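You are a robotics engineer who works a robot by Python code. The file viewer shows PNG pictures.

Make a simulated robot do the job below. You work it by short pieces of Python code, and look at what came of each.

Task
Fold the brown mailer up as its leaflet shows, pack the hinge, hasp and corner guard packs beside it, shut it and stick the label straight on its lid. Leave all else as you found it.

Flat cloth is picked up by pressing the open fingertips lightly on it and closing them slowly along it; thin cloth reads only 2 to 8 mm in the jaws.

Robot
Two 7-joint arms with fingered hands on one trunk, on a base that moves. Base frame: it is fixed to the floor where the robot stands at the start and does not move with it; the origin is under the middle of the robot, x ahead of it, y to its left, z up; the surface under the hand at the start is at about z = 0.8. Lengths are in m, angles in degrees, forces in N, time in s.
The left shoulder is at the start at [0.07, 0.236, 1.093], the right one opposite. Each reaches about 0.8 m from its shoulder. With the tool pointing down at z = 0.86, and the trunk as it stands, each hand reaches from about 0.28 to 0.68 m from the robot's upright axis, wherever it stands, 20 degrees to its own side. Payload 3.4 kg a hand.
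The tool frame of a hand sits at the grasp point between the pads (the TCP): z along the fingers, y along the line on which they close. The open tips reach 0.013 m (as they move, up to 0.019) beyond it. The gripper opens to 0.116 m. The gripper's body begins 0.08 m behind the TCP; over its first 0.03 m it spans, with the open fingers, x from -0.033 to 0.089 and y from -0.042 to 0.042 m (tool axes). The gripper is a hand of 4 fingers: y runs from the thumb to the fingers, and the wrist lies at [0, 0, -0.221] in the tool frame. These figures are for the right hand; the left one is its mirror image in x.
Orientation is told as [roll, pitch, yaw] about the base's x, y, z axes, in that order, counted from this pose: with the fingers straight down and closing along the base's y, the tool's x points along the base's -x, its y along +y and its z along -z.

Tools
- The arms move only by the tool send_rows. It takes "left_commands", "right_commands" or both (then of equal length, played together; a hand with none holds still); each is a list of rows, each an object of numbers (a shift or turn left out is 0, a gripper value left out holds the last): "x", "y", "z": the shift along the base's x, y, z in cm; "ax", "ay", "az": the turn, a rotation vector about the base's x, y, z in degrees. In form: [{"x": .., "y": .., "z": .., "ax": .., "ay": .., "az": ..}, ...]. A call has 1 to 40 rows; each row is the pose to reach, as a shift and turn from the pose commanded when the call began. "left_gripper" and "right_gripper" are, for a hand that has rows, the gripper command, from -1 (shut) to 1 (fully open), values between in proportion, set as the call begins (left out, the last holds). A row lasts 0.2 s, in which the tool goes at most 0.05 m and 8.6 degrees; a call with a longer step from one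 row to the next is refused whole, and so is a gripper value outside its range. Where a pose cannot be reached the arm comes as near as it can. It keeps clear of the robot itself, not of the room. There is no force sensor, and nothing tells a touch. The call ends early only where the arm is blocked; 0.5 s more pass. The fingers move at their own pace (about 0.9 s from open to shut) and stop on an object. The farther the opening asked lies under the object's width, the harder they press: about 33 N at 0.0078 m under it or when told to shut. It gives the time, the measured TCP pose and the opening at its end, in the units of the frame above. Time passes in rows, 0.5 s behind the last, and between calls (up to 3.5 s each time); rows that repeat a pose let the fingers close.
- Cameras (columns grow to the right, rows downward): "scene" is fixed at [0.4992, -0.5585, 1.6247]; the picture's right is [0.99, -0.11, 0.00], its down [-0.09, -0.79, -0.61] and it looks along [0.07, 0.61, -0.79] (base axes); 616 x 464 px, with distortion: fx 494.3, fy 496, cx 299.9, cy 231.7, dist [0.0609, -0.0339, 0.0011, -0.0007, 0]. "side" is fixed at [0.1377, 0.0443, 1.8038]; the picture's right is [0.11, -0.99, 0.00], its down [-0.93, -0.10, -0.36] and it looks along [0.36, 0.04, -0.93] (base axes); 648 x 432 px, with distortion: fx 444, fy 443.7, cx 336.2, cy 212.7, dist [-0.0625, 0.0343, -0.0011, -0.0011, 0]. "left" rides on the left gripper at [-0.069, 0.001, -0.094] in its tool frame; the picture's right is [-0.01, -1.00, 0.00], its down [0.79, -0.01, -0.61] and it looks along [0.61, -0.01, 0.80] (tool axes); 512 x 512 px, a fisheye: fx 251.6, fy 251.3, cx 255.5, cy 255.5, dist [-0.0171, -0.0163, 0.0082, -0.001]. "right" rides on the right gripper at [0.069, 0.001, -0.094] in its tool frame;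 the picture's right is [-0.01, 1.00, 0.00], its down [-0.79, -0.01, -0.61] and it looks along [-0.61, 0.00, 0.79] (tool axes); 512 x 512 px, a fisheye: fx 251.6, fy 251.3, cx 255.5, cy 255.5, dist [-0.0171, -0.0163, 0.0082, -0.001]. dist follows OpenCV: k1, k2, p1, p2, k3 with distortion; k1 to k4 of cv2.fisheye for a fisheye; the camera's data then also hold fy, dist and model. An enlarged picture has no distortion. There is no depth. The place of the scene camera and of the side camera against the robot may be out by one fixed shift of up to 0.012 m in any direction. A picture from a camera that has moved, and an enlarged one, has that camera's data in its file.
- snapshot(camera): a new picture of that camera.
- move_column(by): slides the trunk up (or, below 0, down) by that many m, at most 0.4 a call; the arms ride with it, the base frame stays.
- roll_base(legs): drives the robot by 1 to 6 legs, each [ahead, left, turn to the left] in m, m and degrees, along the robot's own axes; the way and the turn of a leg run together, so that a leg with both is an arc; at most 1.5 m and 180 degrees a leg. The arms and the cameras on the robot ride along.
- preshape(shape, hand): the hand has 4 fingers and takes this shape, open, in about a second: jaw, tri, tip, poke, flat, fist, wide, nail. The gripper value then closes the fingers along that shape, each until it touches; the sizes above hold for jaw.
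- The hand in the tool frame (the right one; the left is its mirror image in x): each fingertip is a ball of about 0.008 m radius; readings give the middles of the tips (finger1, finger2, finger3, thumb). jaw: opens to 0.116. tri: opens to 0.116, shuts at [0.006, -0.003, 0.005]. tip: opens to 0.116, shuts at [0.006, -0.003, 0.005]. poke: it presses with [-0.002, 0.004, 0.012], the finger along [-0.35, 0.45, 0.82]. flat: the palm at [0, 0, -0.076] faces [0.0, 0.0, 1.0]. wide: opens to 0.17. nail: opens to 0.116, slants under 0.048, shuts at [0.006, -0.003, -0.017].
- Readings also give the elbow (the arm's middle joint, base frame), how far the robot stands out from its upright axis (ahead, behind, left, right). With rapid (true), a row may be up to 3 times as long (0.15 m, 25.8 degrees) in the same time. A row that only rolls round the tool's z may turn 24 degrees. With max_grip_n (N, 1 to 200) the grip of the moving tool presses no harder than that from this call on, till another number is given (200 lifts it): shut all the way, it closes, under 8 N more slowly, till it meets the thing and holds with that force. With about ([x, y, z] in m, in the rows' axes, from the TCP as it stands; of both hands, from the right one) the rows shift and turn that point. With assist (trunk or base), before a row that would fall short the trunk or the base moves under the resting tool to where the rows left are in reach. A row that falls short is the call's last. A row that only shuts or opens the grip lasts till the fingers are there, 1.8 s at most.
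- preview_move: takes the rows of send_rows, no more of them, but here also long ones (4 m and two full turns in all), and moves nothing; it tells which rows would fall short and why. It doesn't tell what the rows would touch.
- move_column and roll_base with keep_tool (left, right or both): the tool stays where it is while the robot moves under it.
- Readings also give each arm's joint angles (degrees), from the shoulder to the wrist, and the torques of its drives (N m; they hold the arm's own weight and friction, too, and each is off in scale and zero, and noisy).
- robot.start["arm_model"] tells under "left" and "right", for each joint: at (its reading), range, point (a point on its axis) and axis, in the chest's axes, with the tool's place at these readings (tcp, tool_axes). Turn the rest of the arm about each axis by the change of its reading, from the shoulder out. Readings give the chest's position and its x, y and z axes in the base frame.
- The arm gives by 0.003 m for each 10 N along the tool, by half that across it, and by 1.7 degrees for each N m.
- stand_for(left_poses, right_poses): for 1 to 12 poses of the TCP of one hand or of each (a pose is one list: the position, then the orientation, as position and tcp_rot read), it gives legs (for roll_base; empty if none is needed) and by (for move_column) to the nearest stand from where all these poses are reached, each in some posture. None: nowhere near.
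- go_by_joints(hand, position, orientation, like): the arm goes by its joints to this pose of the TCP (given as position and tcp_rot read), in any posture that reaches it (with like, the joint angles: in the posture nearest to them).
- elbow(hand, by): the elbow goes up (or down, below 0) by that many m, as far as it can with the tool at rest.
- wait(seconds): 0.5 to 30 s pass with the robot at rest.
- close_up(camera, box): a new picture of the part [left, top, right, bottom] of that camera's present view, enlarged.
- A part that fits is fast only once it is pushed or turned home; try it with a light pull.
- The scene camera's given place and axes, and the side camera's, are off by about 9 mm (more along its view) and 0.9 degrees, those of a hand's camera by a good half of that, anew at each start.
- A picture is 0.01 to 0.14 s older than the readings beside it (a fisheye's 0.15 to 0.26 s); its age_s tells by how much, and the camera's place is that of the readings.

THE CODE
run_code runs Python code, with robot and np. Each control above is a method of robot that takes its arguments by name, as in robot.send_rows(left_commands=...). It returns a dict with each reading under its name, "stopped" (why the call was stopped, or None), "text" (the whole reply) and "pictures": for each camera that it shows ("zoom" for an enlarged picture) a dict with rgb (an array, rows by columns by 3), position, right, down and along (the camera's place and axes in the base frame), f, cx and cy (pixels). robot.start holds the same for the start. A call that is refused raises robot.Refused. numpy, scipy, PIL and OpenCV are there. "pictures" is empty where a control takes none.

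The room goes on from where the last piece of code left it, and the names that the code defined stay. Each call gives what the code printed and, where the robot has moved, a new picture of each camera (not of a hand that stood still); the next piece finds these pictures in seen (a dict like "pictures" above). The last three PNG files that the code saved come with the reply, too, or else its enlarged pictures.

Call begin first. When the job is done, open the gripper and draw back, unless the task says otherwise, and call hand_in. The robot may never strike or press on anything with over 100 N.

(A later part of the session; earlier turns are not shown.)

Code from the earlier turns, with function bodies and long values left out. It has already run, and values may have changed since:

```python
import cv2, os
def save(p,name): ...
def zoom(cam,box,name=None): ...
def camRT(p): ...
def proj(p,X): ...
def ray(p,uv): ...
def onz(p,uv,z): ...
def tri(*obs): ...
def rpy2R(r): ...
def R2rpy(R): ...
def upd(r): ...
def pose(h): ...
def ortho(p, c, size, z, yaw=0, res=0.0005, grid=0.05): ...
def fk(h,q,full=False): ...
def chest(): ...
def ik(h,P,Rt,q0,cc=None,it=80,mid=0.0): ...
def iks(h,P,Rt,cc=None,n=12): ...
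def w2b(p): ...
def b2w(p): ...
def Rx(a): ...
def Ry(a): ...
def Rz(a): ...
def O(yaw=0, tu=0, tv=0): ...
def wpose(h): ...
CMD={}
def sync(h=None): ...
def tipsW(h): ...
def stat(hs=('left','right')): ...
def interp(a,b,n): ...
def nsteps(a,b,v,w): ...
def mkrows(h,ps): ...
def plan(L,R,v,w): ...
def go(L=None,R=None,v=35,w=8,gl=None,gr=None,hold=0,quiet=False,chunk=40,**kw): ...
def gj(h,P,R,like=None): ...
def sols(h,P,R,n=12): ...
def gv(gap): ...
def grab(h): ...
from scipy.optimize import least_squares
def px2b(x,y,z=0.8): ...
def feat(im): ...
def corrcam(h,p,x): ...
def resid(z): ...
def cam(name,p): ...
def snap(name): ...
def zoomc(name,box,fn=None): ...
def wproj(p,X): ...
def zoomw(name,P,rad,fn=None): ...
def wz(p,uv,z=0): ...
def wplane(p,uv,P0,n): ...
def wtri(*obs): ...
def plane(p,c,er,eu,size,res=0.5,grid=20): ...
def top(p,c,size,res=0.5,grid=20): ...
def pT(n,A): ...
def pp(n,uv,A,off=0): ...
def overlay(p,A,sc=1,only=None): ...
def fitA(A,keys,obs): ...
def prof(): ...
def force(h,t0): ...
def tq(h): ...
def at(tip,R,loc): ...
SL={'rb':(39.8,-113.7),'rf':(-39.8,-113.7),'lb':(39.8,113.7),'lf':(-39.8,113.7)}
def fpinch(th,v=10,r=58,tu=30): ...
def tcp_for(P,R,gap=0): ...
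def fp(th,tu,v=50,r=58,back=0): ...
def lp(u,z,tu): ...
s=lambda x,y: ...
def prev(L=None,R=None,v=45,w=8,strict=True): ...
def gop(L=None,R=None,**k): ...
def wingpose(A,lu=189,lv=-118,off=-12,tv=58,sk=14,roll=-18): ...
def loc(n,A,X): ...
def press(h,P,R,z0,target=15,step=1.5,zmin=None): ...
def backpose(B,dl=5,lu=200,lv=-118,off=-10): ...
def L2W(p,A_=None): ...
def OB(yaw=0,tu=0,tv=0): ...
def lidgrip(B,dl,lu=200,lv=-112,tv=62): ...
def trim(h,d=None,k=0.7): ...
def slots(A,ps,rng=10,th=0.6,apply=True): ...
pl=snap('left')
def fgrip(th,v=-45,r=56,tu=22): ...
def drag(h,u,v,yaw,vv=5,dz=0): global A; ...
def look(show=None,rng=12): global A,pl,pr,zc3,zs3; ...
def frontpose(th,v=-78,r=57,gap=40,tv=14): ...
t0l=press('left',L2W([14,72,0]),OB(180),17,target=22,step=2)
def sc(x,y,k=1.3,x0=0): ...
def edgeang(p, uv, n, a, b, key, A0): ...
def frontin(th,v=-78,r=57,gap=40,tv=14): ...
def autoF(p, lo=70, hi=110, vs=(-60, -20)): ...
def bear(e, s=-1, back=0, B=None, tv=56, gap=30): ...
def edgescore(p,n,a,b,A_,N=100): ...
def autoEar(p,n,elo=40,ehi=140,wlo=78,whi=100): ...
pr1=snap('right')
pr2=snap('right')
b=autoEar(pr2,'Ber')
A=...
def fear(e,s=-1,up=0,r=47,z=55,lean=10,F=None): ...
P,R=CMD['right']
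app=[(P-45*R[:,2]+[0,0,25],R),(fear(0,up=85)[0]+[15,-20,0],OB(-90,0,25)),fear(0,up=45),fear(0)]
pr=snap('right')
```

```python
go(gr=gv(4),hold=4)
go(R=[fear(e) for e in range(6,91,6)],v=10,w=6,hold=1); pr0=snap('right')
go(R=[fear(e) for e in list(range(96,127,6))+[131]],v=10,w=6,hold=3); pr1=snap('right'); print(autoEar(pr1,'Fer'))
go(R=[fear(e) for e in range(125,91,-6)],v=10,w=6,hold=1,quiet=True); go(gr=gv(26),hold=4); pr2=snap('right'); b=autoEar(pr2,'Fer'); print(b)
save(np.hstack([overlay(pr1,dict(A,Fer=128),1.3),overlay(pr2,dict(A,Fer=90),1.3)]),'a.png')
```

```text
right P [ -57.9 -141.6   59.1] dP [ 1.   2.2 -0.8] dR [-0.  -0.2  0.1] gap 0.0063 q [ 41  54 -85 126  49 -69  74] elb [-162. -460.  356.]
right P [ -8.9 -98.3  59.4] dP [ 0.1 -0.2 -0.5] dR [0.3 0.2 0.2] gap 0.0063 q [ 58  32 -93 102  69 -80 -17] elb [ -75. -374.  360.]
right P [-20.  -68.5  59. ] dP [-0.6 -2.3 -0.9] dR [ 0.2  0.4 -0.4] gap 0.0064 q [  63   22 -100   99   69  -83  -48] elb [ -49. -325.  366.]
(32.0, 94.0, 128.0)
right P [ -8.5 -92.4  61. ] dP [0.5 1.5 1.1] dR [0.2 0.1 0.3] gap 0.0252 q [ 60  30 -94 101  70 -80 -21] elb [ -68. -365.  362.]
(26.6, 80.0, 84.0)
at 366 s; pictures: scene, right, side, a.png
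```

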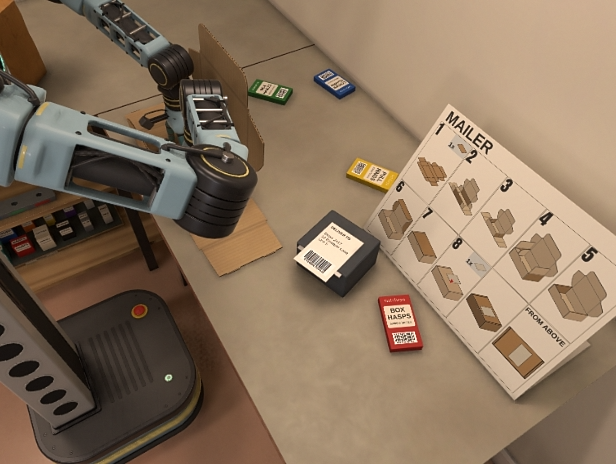

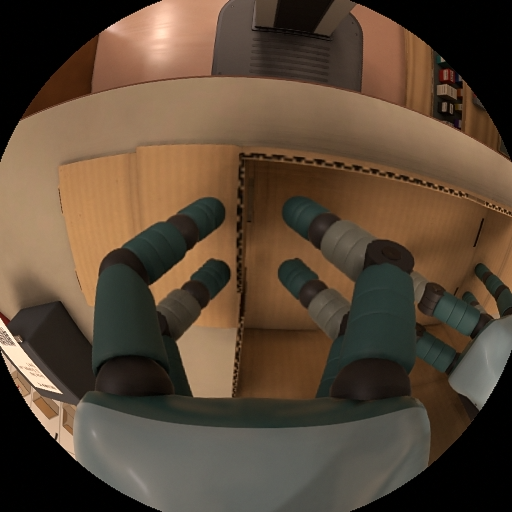

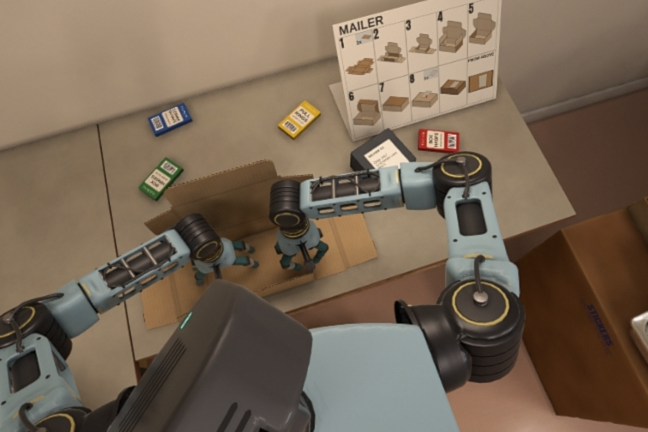

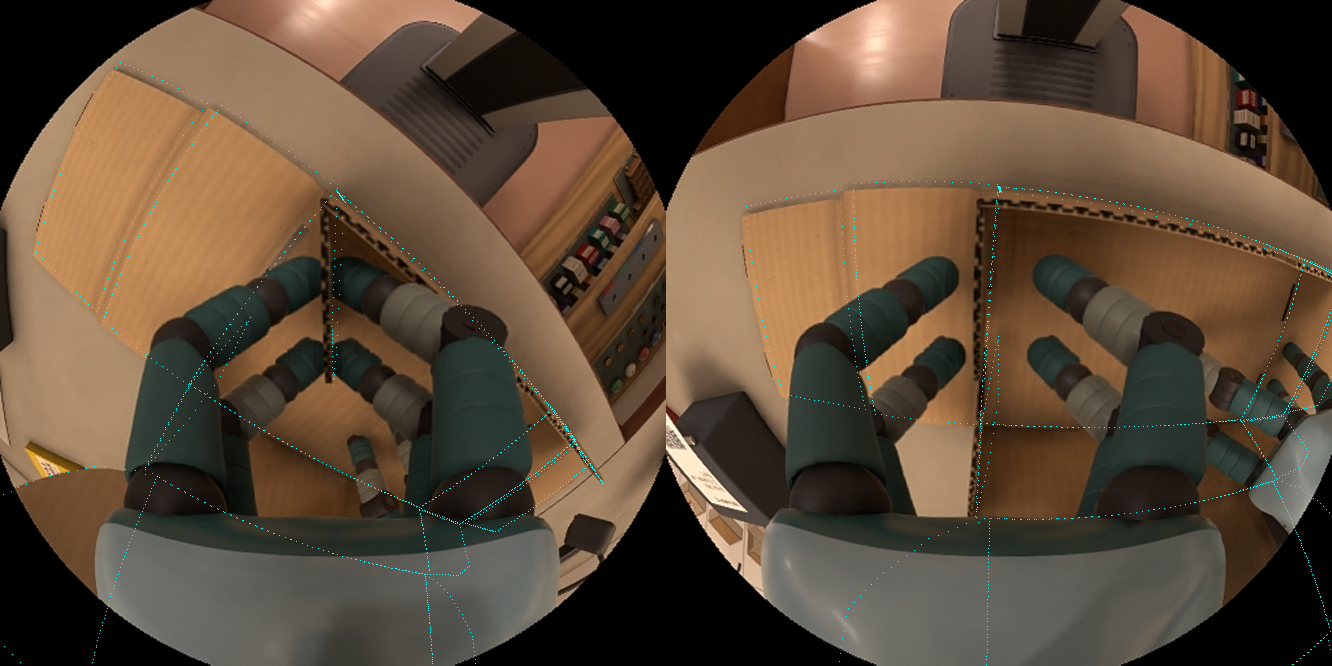

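```python
P,R=CMD['right']; gop(R=[(P+[0,0,50],R),([-20,-200,150],O(0,0,30))],v=20,hold=1)
A.update(Fer=90,Ber=92); look()
z=zoomw('side',L2W([0,-117,40]),100); 
def boxtop(p,z,vc=-117,size=(110,200),res=0.25,grid=10):
    R,t=pT('base',A); 
    im=plane(p,L2W([0,vc,z]),-R[:,1],R[:,0],size,res,0); H,W=im.shape[:2]
    for vv in range(int(vc-size[0]/2)//10*10+10,int(vc+size[0]/2),10):
        j=int(W/2-(vv-vc)/res); im[::12,j]=(0,255,255); cv2.putText(im,str(vv),(j-14,10),0,0.3,(0,255,255),1)
    for uu in range(-90,91,10):
        i=int(H/2-uu/res); im[i,::12]=(0,255,255); cv2.putText(im,str(uu),(2,i),0,0.3,(0,255,255),1)
    return im
save(np.hstack([boxtop(z,0),boxtop(z,72),boxtop(pr,0)]),'a.png')
```

```text
right P [ -18.9 -197.8  149.7] dP [ 1.1  2.2 -0.3] dR [-0.1 -0.1 -0.1] gap 0.0252 q [ 53  79 -82 128  90 -51 -50] elb [-217. -513.  443.]
slots ['rb', 'lb', 'lf', 'rf', 'lb', 'lf', 'rf', 'lf'] {'u': 24.4, 'v': 17.8, 'yaw': 0.3} res mm [-0.2  1.1  0.2 -0.4  0.1  0.6  1.2 -3.6 -0.9  0.7  0.4 -0.4 -0.6 -2.8 -0.1  1.8]
at 369 s; pictures: scene, right, side, a.png
```

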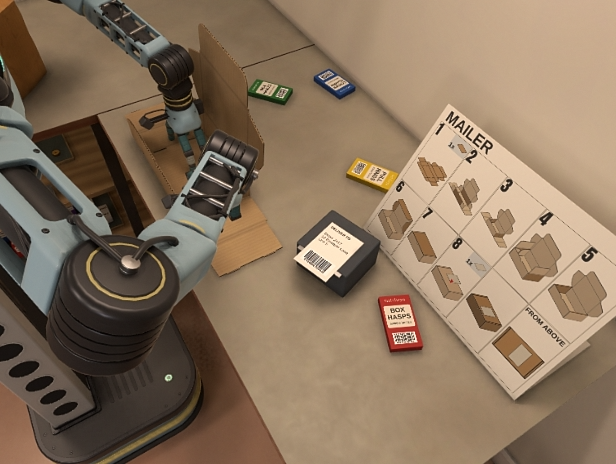

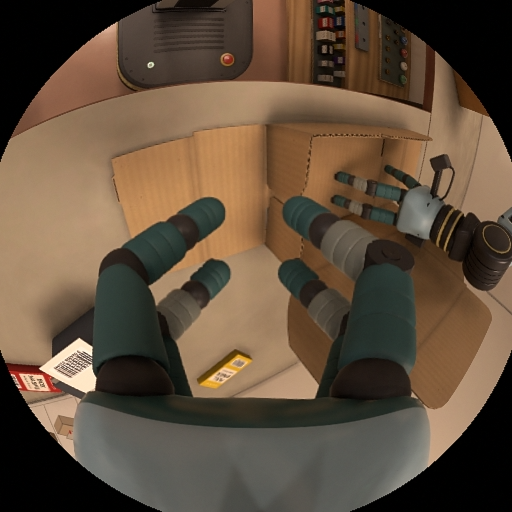

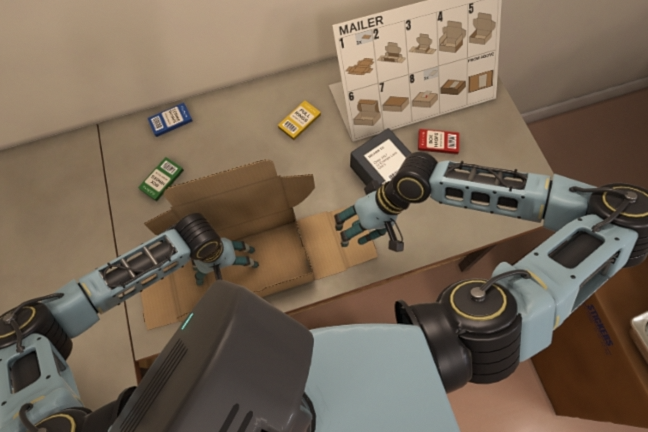

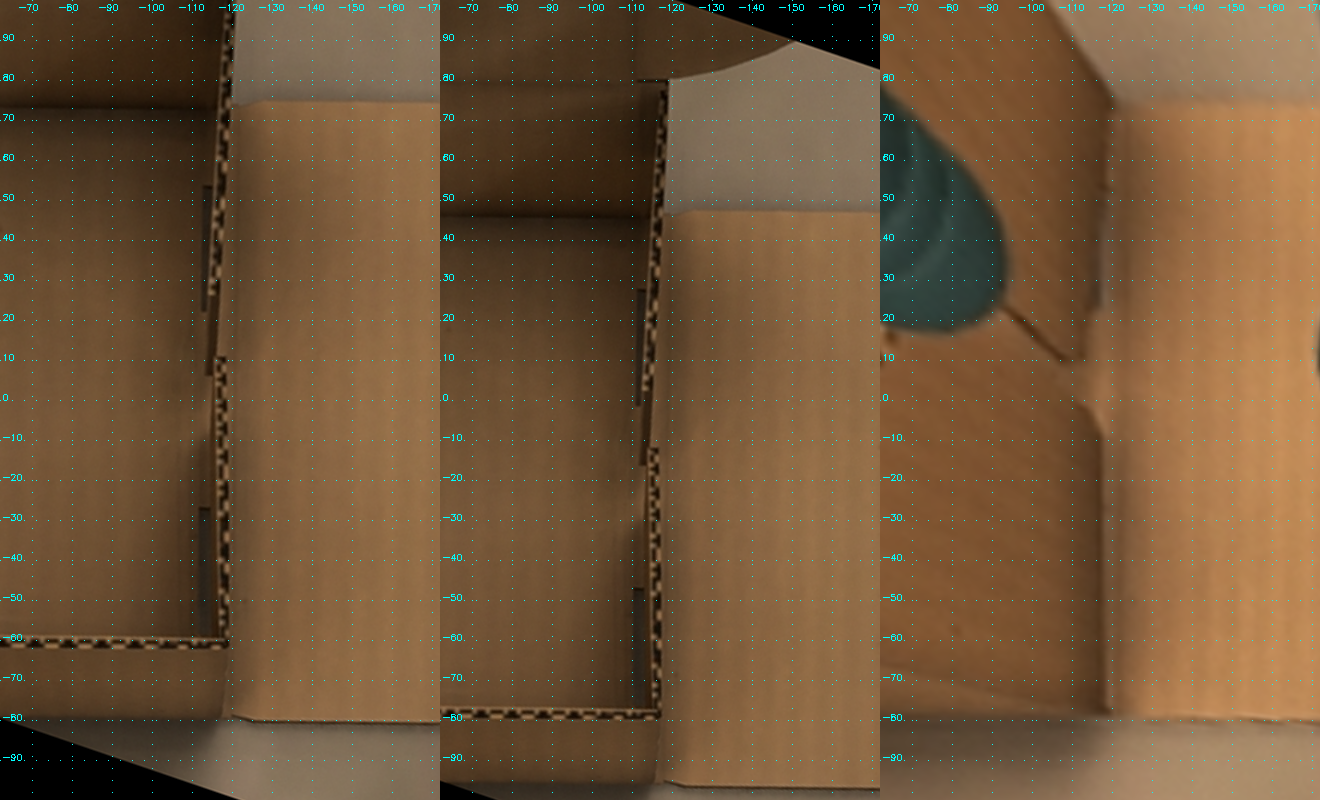

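```python
A['u']-=1.5; A.update(Fer=90.5,Ber=92.5)
gop(R=[(L2W([-5,-85,135]),OB(60,0,10)),(L2W([-2,-76,105]),OB(90)),(L2W([-2,-76,35]),OB(90))],gr=gv(88),v=20)
t0r=press('right',L2W([-2,-76,0]),OB(90),18,target=22,step=2)
P,R=CMD['left']; go(L=(P+[0,0,25],R),v=10,quiet=True); go(L=(L2W([0,85,105]),OB(180)),v=20)
def bear(e,s=-1,back=0,B=None,tv=56,gap=30,rl=15):
    n='Ber' if s<0 else 'Bel'; r=float(np.interp(e,[0,45,140],[40,48,52])); h=float(np.interp(e,[40,90],[47,50]))
    roll=float(np.interp(e,[40,85],[rl,0])); lead=float(np.interp(e,[0,30,45],[-7,-2,0]))
    tip=pp(n,(76+h,s*(116.5+r)),dict(A,**{n:e,'B':B or 89}),off=-10.5+lead)
    sk=float(np.interp(e,[0,70,135],[0,0,20]))
    if s<0: R=Rz(A['yaw']-sk)@O(-90-roll,0,tv); l=(19,gap/2+8,5)
    else: R=Rz(A['yaw']+sk)@O(270+roll,0,-tv); l=(-19,-(gap/2+8),5)
    P,R=at(tip,R,l); return (P-back*R[:,2],R)
for e in (-6,30,60,90,120):
    P,R=bear(e,1); T=P+np.array([[-19,-23,5],[19,-23,5],[-19,23,5],[19,23,5],[-80,0,-95]])@R.T; print(e,loc('Bel',dict(A,Bel=e,B=89),T[:2]).tolist(),loc('base',A,T).round().tolist())
```

```text
right P [ 22.6 -57.5  36. ] dP [1.3 0.7 1. ] dR [-0.3  0.4 -0.1] gap 0.089 q [  63   22 -102   95   62  -72 -100] elb [ -51. -332.  368.]
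press right cmd z 6 f [-1.9 -4.4 24. ] tips z [ 9.9 10.6  9.6 10.2] gap 0.0873
left P [ 22.6 101.8 105.4] dP [ 0.2 -1.   0.4] dR [-0.   0.2  0. ] gap 0.1156 q [ 56  42 -84 114  60 -84 -17] elb [-88. 380. 370.]
-6 [[123.0, 156.5, -17.5], [92.4, 175.9, -6.1]] [[98.0, 154.0, 47.0], [89.0, 175.0, 16.0], [143.0, 161.0, 37.0], [133.0, 182.0, 6.0], [136.0, 208.0, 146.0]]
30 [[123.0, 161.8, -12.5], [92.4, 184.3, -14.7]] [[65.0, 162.0, 47.0], [55.0, 182.0, 17.0], [109.0, 169.0, 37.0], [100.0, 189.0, 7.0], [103.0, 215.0, 147.0]]
60 [[124.2, 165.1, -10.5], [92.9, 179.9, -26.2]] [[40.0, 150.0, 49.0], [34.0, 171.0, 18.0], [86.0, 154.0, 43.0], [80.0, 175.0, 12.0], [72.0, 201.0, 152.0]]
90 [[126.0, 166.4, -10.5], [94.5, 168.1, -31.6]] [[27.0, 127.0, 51.0], [25.0, 148.0, 19.0], [73.0, 132.0, 51.0], [70.0, 153.0, 19.0], [45.0, 178.0, 157.0]]
120 [[126.0, 167.7, -10.5], [94.4, 161.8, -30.8]] [[27.0, 100.0, 51.0], [22.0, 120.0, 19.0], [72.0, 112.0, 51.0], [66.0, 133.0, 19.0], [37.0, 153.0, 157.0]]
at 382 s; pictures: scene, right, left, side
```

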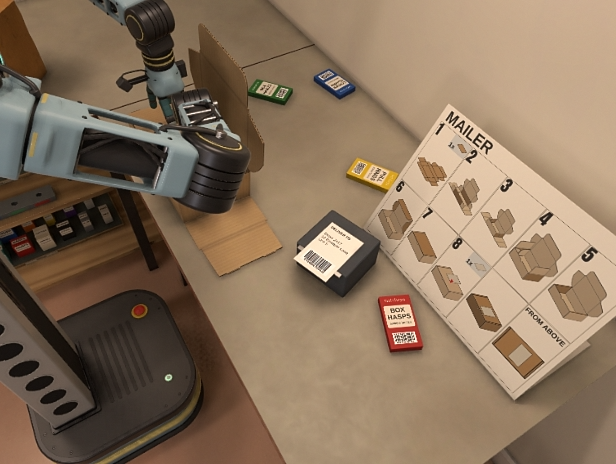

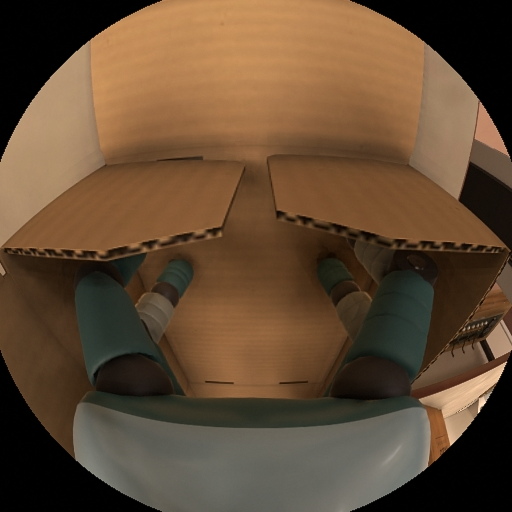

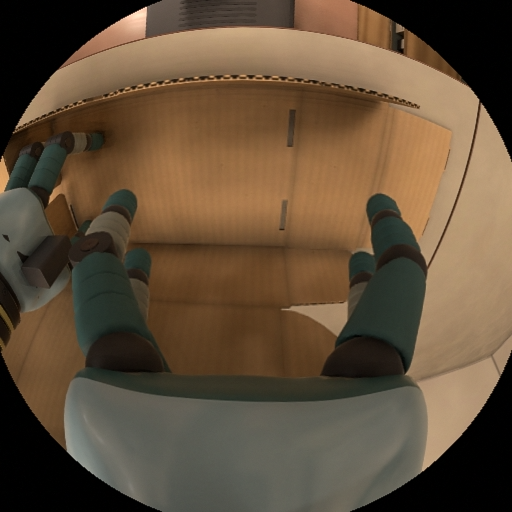

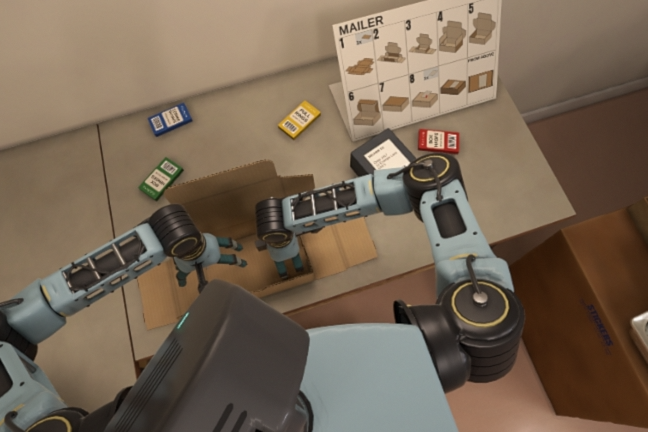

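```python
def bear(e,s=-1,back=0,B=None,tv=56,gap=30,rl=15):
    n='Ber' if s<0 else 'Bel'; r=float(np.interp(e,[0,45,140],[40,48,52])); h=float(np.interp(e,[40,90],[47,50]))
    roll=float(np.interp(e,[40,85],[rl,0])); lead=float(np.interp(e,[0,30,45],[-7,-2,0]))
    tip=pp(n,(76+h,s*(116.5+r)),dict(A,**{n:e,'B':B or 89}),off=-10.5+lead)
    sk=float(np.interp(e,[0,70,135],[0,0,20]))
    if s<0: R=Rz(A['yaw']-sk)@O(-90-roll,0,tv); l=(19,gap/2+8,5)
    else: R=Rz(A['yaw']+sk)@O(270+roll,0,-tv); l=(-19,gap/2+8,5)
    P,R=at(tip,R,l); return (P-back*R[:,2],R)
g=bear(-9,1,B=87); pre=bear(-9,1,B=87,back=70); print(g[0],pre[0])
app=[([10,190,135],OB(215,0,-20)),([35,250,125],OB(270,0,-45)),(pre[0]+[-10,10,20],pre[1]),pre]
prev(L=app+[g]+[bear(e,1) for e in range(0,131,10)])
go(L=app,gl=gv(30),v=25,hold=1); look(); save(overlay(pl,A,1.3),'a.png'); print(loc('base',A,tipsW('left')))
```

```text
[ 96.874  182.5386  38.2196] [ 96.5702 240.5704  77.3631]
left P [ 96.9 239.   76.8] dP [ 0.4 -1.6 -0.6] dR [-0.4 -0.2 -0.2] gap 0.0291 q [ 40  57 -70  66 138 -66  -8] elb [-159.  433.  366.]
slots ['lb', 'lf', 'rb', 'lb', 'lf', 'lb'] {'u': 24.0, 'v': 16.3, 'yaw': -0.4} res mm [ 0.8  1.  -0.8  1.3 -0.2  0.5  0.4 -1.5 -1.5 -1.8  1.2  0.1]
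[[ 98.8 212.8  85. ]
 [ 88.9 232.6  54. ]
 [ 43.9 224.8  63.2]
 [ 54.  205.6  94.1]]
at 386 s; pictures: scene, left, side, a.png
```

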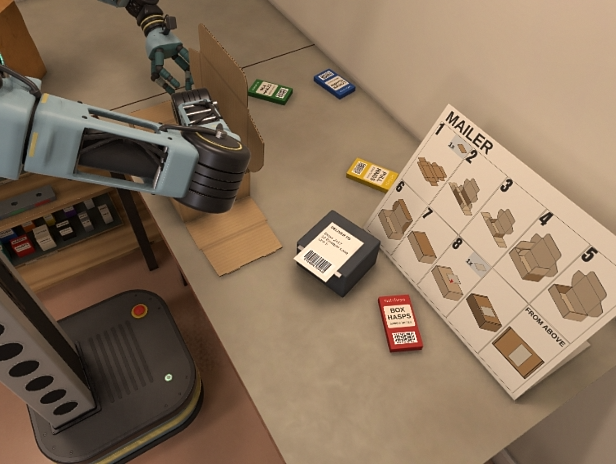

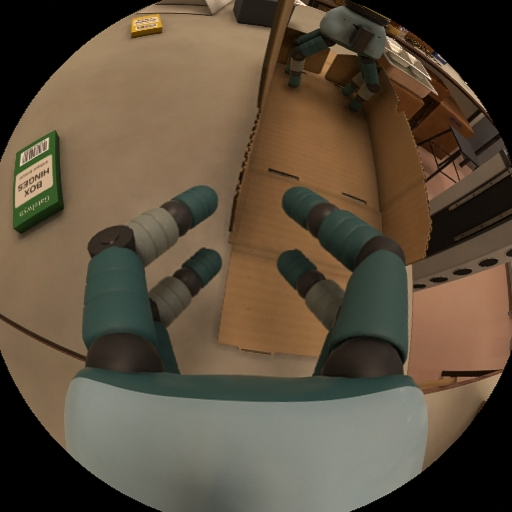

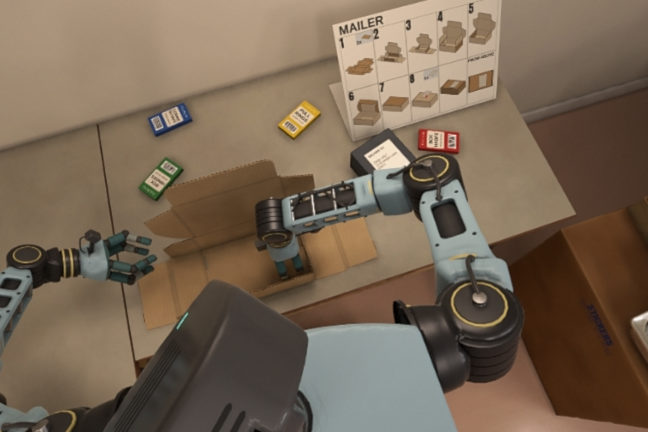

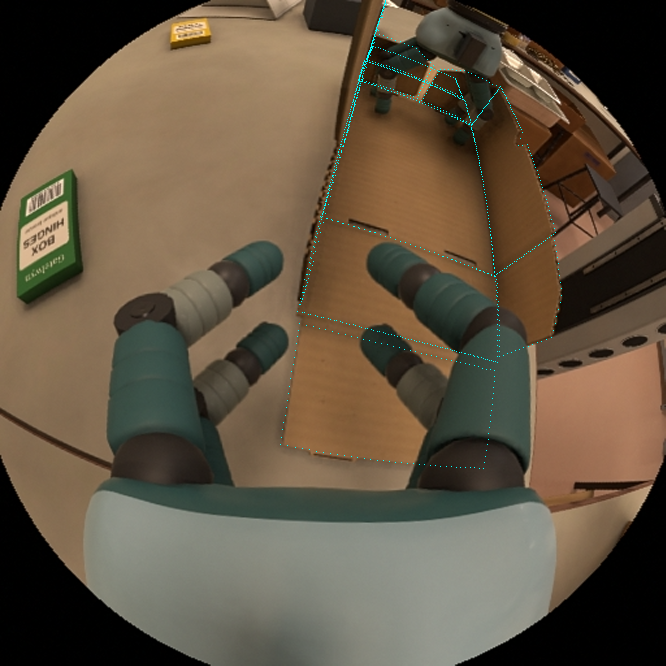

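```python
go(L=[bear(-13,1,B=87,back=45),bear(-13,1,B=87)],v=12,hold=1,quiet=True)
go(L=[bear(e,1) for e in range(-5,91,8)]+[bear(90,1)],v=8,hold=1); pl0=snap('left'); A=slots(A,[pl0,snap('right'),zoomc('side',[120,130,400,340])])
go(L=[bear(e,1) for e in (99,108,116,122)],v=8,hold=4); pl1=snap('left'); print(autoEar(pl1,'Bel',wlo=86,whi=92))
go(L=[bear(e,1) for e in (110,98,86,74,66)],v=8,hold=2); look(); b=autoEar(pl,'Bel',wlo=86,whi=92); print(b)
z=zoomw('side',L2W([0,117,40]),100); 
save(np.hstack([overlay(pl1,dict(A,Bel=122),1.3),overlay(pl,dict(A,B=b[1],Bel=b[2]),1.3)]),'a.png'); save(np.hstack([boxtop(z,0,117),boxtop(z,71,117),boxtop(pl,0,117)]),'b.png')
```

```text
left P [ 28.5 157.3  37.5] dP [ 1.   1.8 -0.4] dR [-0.1  0.  -0. ] gap 0.0281 q [ 26  61 -69  89 136 -41 -19] elb [-198.  445.  356.]
slots ['rb', 'rb', 'lb', 'lf'] {'u': 22.0, 'v': 17.5, 'yaw': -1.4} res mm [-0.3  0.8  0.6  0.9  0.4 -2.1 -0.5 -1.6]
left P [ 29.1 124.4  38.6] dP [2.8 0.9 0.7] dR [-0.3  0.1  0.1] gap 0.0289 q [ 23  61 -70  96 134 -27 -12] elb [-207.  446.  349.]
(28.6, 92.0, 127.0)
left P [ 39.6 176.4  39.7] dP [ 2.2 -0.1  1.2] dR [-0.2 -0.   0.2] gap 0.029 q [ 31  58 -71  80 136 -53 -16] elb [-185.  439.  354.]
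slots ['rb', 'rf', 'lb', 'lf', 'lb'] {'u': 20.2, 'v': 16.9, 'yaw': -2.3} res mm [ 4.9 -1.  -7.5  3.3  0.9 -2.3 -0.3 -1.7  2.6  0.4]
(16.3, 86.0, 77.0)
at 397 s; pictures: scene, left, side, a.png, b.png
```

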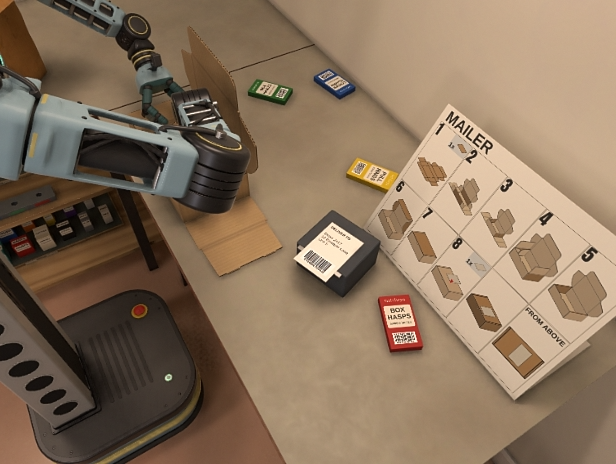

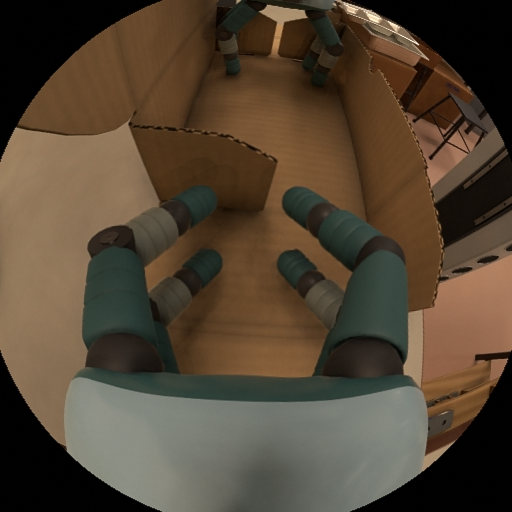

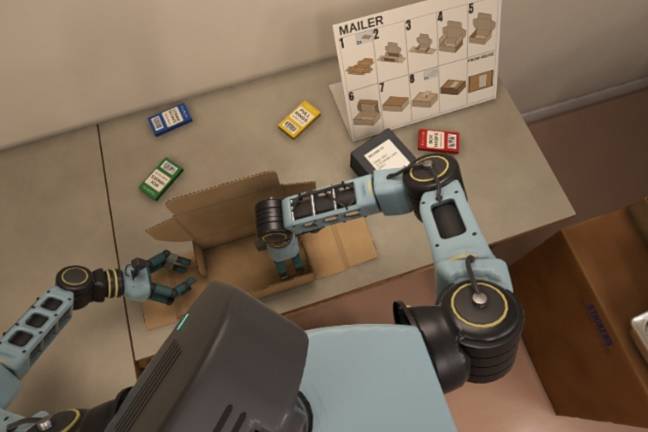

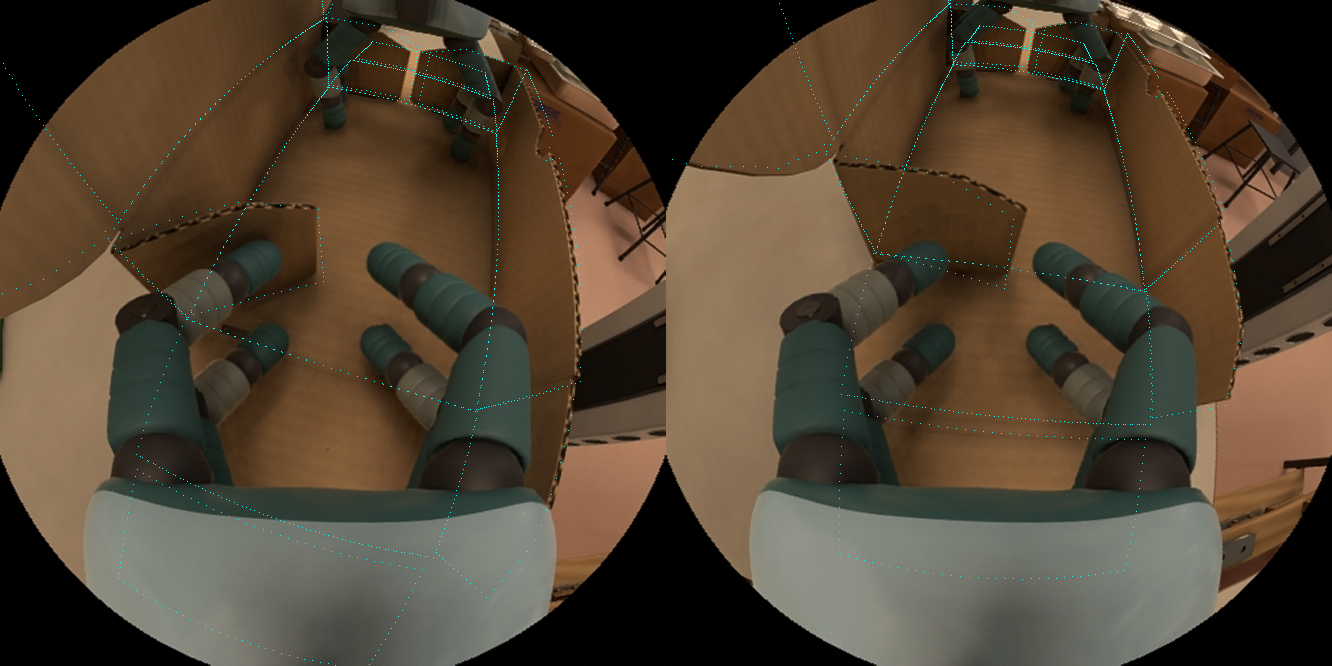

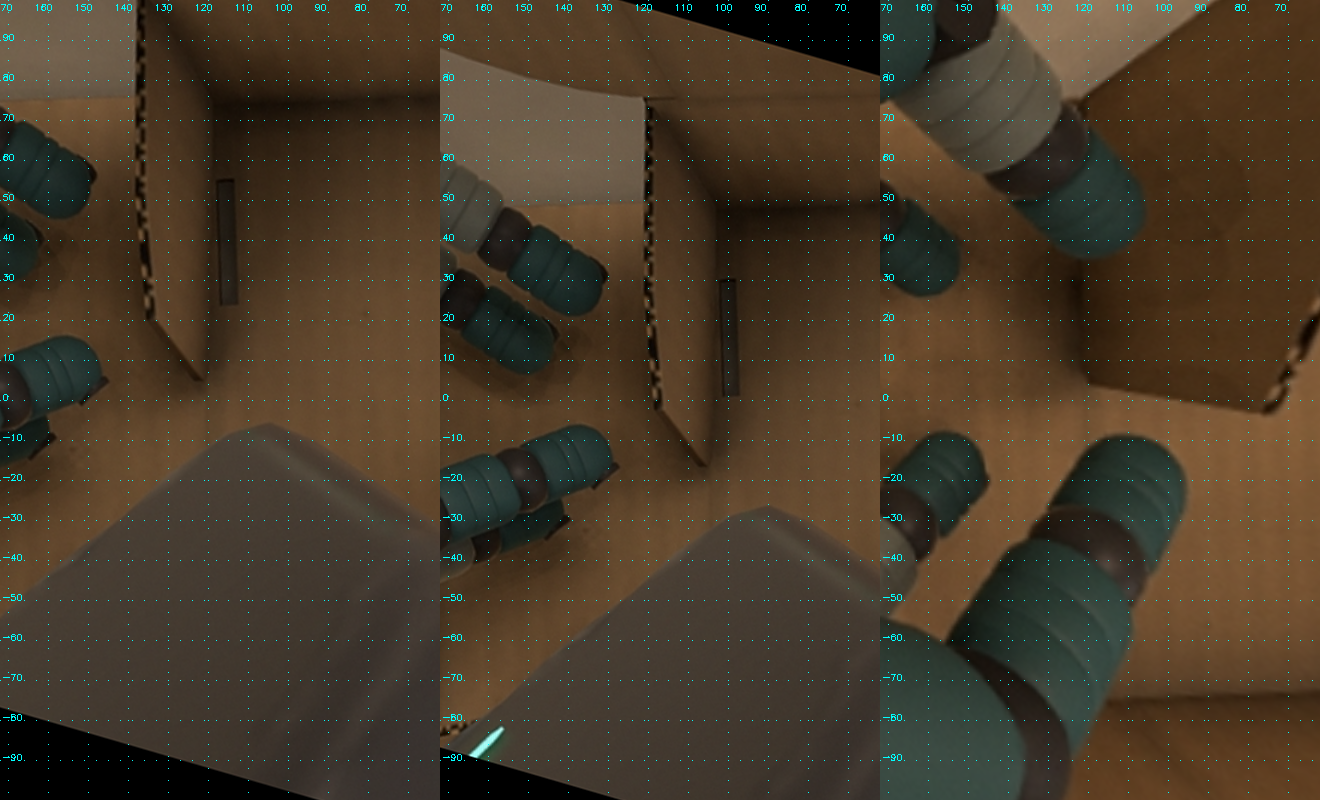

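```python
def slots(A,ps,rng=10,th=0.6):
    T=np.zeros((100,36),np.float32); T[19:81,13:23]=-1; T=cv2.GaussianBlur(T,(0,0),1.5); obs=[]
    R,t=pT('base',A)
    for p in ps:
        for k,c in SL.items():
            C=pp('base',c,A)
            if (w2b(C)-p['position'])@np.array(p['along'])<0.02: continue
            im=plane(p,C,-R[:,1],R[:,0],(18+2*rng,50+2*rng),0.5,0)
            if (im.sum(2)<8).mean()>0.02: continue
            f=np.log(im[...,0].astype(np.float32)+10); m=cv2.matchTemplate(f,T,cv2.TM_CCOEFF_NORMED); _,mx,_,ml=cv2.minMaxLoc(m)
            if mx>th and 0<ml[0]<m.shape[1]-1 and 0<ml[1]<m.shape[0]-1:
                X=C-R[:,1]*(ml[0]-2*rng)*0.5-R[:,0]*(ml[1]-2*rng)*0.5; obs.append((X[:2],c,k))
    if len(set(o[2] for o in obs))<2: print('slots too few',[o[2] for o in obs]); return A
    def f(x): return np.r_[np.concatenate([Rz(x[2])[:2,:2]@np.array(c)+x[:2]-X for X,c,k in obs]),(x[2]-A['yaw'])*0.3]
    s=least_squares(f,[A['u'],A['v'],A['yaw']],loss='cauchy',f_scale=1.2)
    print('slots',[o[2] for o in obs],s.x.round(1),'res',np.hypot(*s.fun[:-1].reshape(-1,2).T).round(1))
    return dict(A,u=round(s.x[0],1),v=round(s.x[1],1),yaw=round(s.x[2],1))
A.update(u=22,v=17.5,yaw=-1.4,Bel=88,B=91); look()
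P,R=CMD['left']
app=[(P-45*R[:,2]+[0,0,25],R),(fear(0,1,up=85)[0]+[15,20,0],OB(270,0,-25)),fear(0,1,up=45),fear(0,1)]
prev(L=app+[fear(e,1) for e in range(10,131,10)])
go(L=app[:-1],v=20,hold=1); look(); go(L=fear(0,1),v=10,hold=1); pl=snap('left'); print(loc('Fel',dict(A,Fel=0),tipsW('left')))
save(overlay(pl,A,1.3),'a.png')
```

```text
slots ['rb', 'rf', 'lb', 'lf', 'lb'] [22.7 18.2 -1.3] res [ 1.3 12.9  4.3  4.1  0.2]
left P [-50.1 184.3 105. ] dP [0.8 0.  0.1] dR [0.  0.  0.1] gap 0.029 q [ 45  73 -80 133  62 -66  62] elb [-197.  469.  416.]
slots ['lf', 'rb', 'rf', 'lb', 'lf', 'lb'] [22.8 17.8 -1.2] res [2.4 1.2 9.9 4.4 4.2 0.7]
left P [-51.  183.1  58.3] dP [-0.  -0.7 -1.6] dR [-0.  0.  0.] gap 0.029 q [ 40  69 -83 127  56 -62  61] elb [-191.  464.  397.]
[[-132.6  144.2   22.5]
 [-127.2  182.    21.8]
 [-125.4  181.4  -24.3]
 [-132.9  144.3  -23.9]]
at 402 s; pictures: scene, left, side, a.png
```

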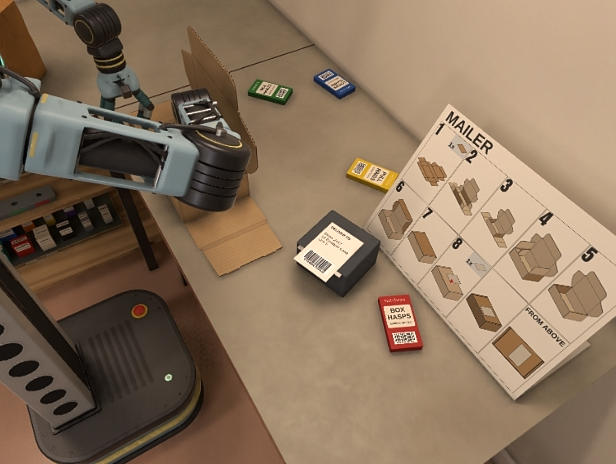

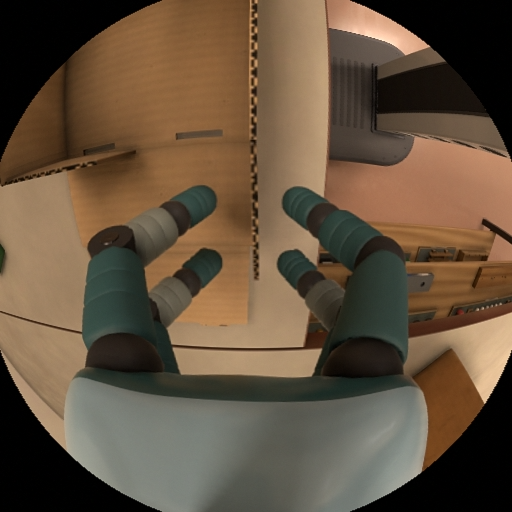

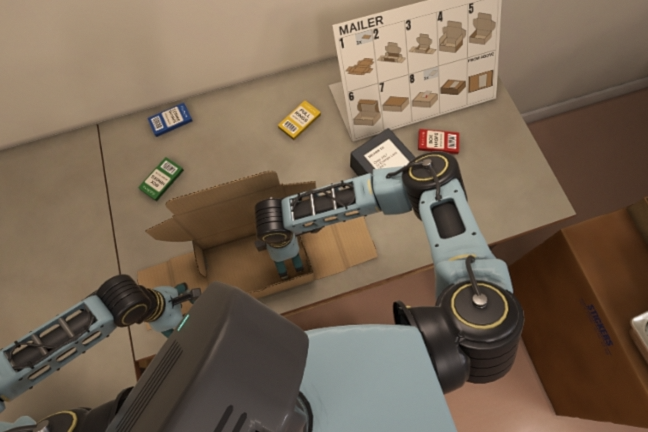

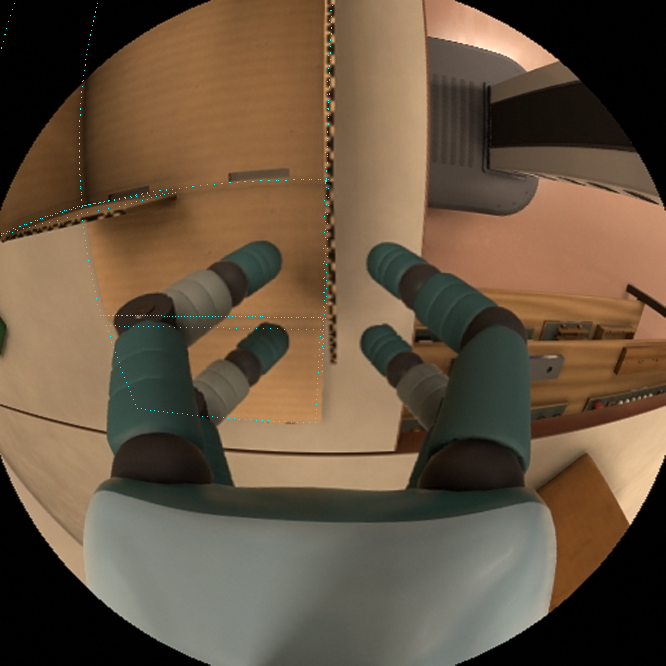

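```python
go(gl=gv(4),hold=4,quiet=True)
go(L=[fear(e,1) for e in list(range(6,127,6))+[131]],v=10,w=6,hold=3); pl1=snap('left')
go(L=[fear(e,1) for e in range(125,91,-6)],v=10,w=6,hold=1,quiet=True); go(gl=gv(26),hold=4,quiet=True); pl2=snap('left')
P,R=CMD['left']; gop(L=[(P+[0,0,50],R),(L2W([0,117,125]),OB(180))],v=20,hold=1); look()
z=zoomw('left',L2W([0,117,40]),120)
save(np.hstack([overlay(pl1,dict(A,Fel=128),1.3),overlay(pl2,dict(A,Fel=90),1.3)]),'a.png'); save(np.hstack([boxtop(z,0,117),boxtop(z,71,117)]),'b.png')
```

```text
left P [-13.  104.4  59.1] dP [ 1.5 -0.3 -0.8] dR [ 0. -0. -0.] gap 0.0048 q [ 59  36 -96 107  64 -84 -56] elb [-73. 357. 368.]
left P [ 26.2 134.3 126.1] dP [ 1.  -0.5  1.1] dR [-0.  -0.1  0.1] gap 0.027 q [ 60  49 -85 118  64 -84 -21] elb [-102.  404.  393.]
slots ['rb', 'rb', 'rf', 'lb', 'lf', 'rf'] [23.5 16.7 -1.1] res [8.7 0.4 9.  5.5 5.3 2.7]
at 420 s; pictures: scene, left, side, a.png, b.png
```

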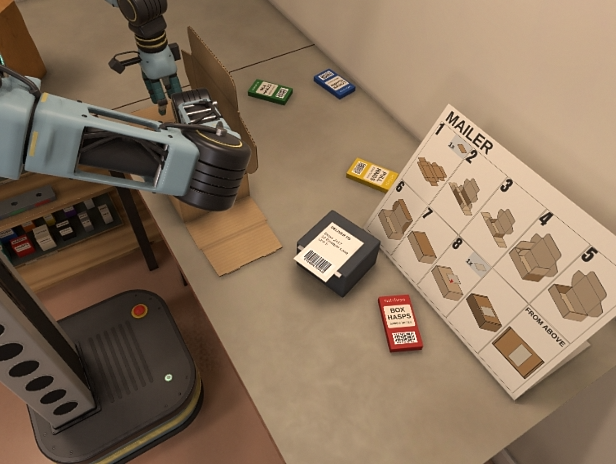

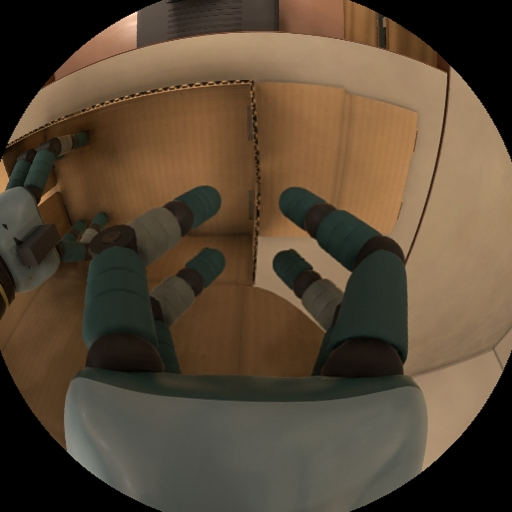

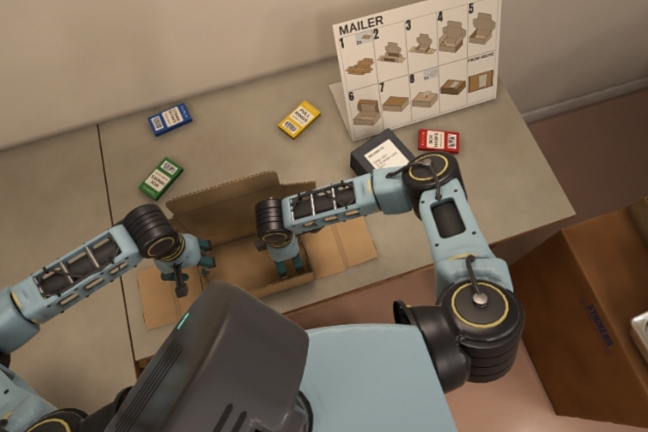

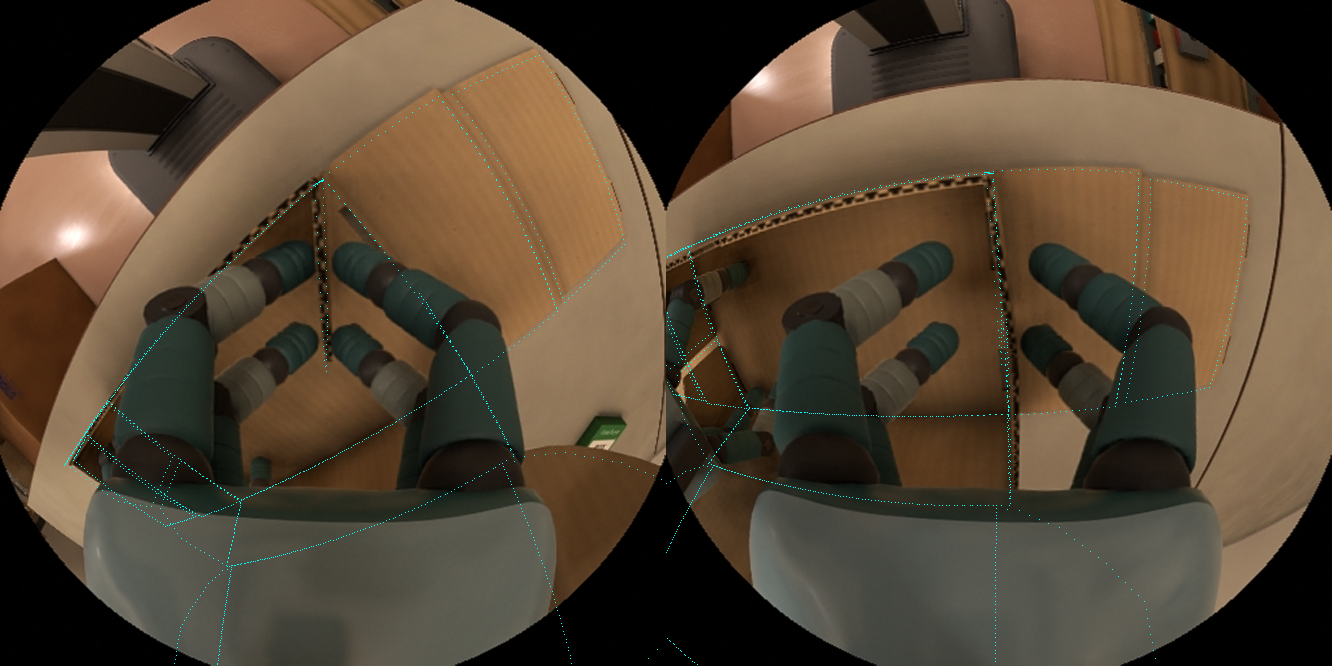

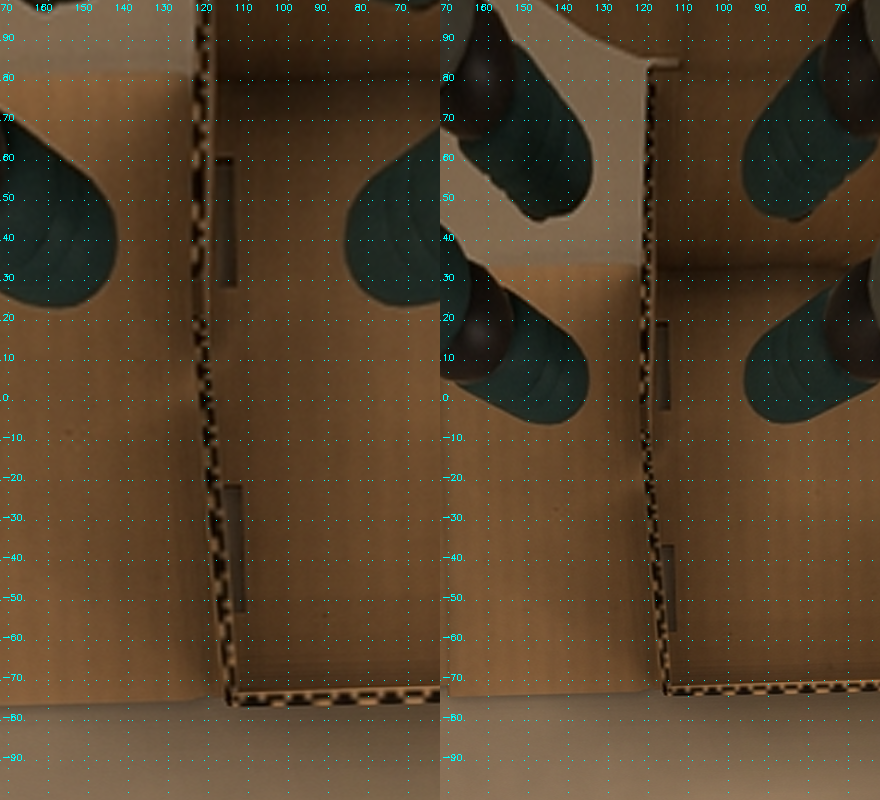

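```python
A.update(Fel=86,Bel=88)
def sidepose(S,s=1,u=-35,r=130,off=-10.5,tv=55,gap=30,dl=0,A_=None,roll=0):
    Ak=dict(A_ or A); n='l' if s>0 else 'r'; Ak['S'+n]=S; Ak['R'+n]=dl; Ak['I'+n]=dl
    tip=pp('I'+n,(u,s*(117+r)),Ak,off)
    if s>0: R=Rz(A['yaw'])@O(180+roll,0,-tv); l=(0,-(gap/2+8),5)
    else: R=Rz(A['yaw'])@O(0+roll,0,tv); l=(0,-(gap/2+8),5)
    return at(tip,R,l)
P,R=CMD['right']; go(R=(P+[0,0,30],R),v=8,quiet=True)
gop(L=[([0,230,130],OB(180,0,-30)),(L2W([-30,300,75]),OB(180,0,-55))],R=[(L2W([-5,-60,110]),OB(90)),(L2W([-60,20,125]),OB(90))],gl=gv(30),v=20,hold=1)
go(gr=gv(40),hold=2); look()
save(np.hstack([overlay(pr,A,1.3),overlay(pl,A,1.3)]),'a.png')
P,R=sidepose(0); print(P,P+np.array([[0,-23,5],[0,23,5]])@R.T)
```

```text
left P [ -0.2 316.7  76.8] dP [ 0.5 -0.6  1.8] dR [-0.  -0.3  0.1] gap 0.0313 q [  34   76  -78   78  150  -65 -128] elb [-217.  477.  415.]
right P [-34.5  39.3 124.5] dP [ 1.6  1.5 -0.5] dR [0.  0.  0.1] gap 0.0867 q [ 67   8 -97 103  66 -85 -83] elb [ -32. -263.  384.]
right P [-34.5  39.3 124.5] dP [ 1.6  1.5 -0.5] dR [0.  0.  0.1] gap 0.0384 q [ 67   8 -97 103  66 -85 -83] elb [ -32. -263.  384.]
slots ['rb', 'rf', 'lf', 'rf', 'rb'] [23.7 19.  -0. ] res [1.  0.3 2.  1.1 2.5]
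[-11.3    256.9035  11.2084] [[-11.3    266.     -10.5   ]
 [-11.3    239.6155  27.181 ]]
at 427 s; pictures: scene, right, left, side, a.png
```

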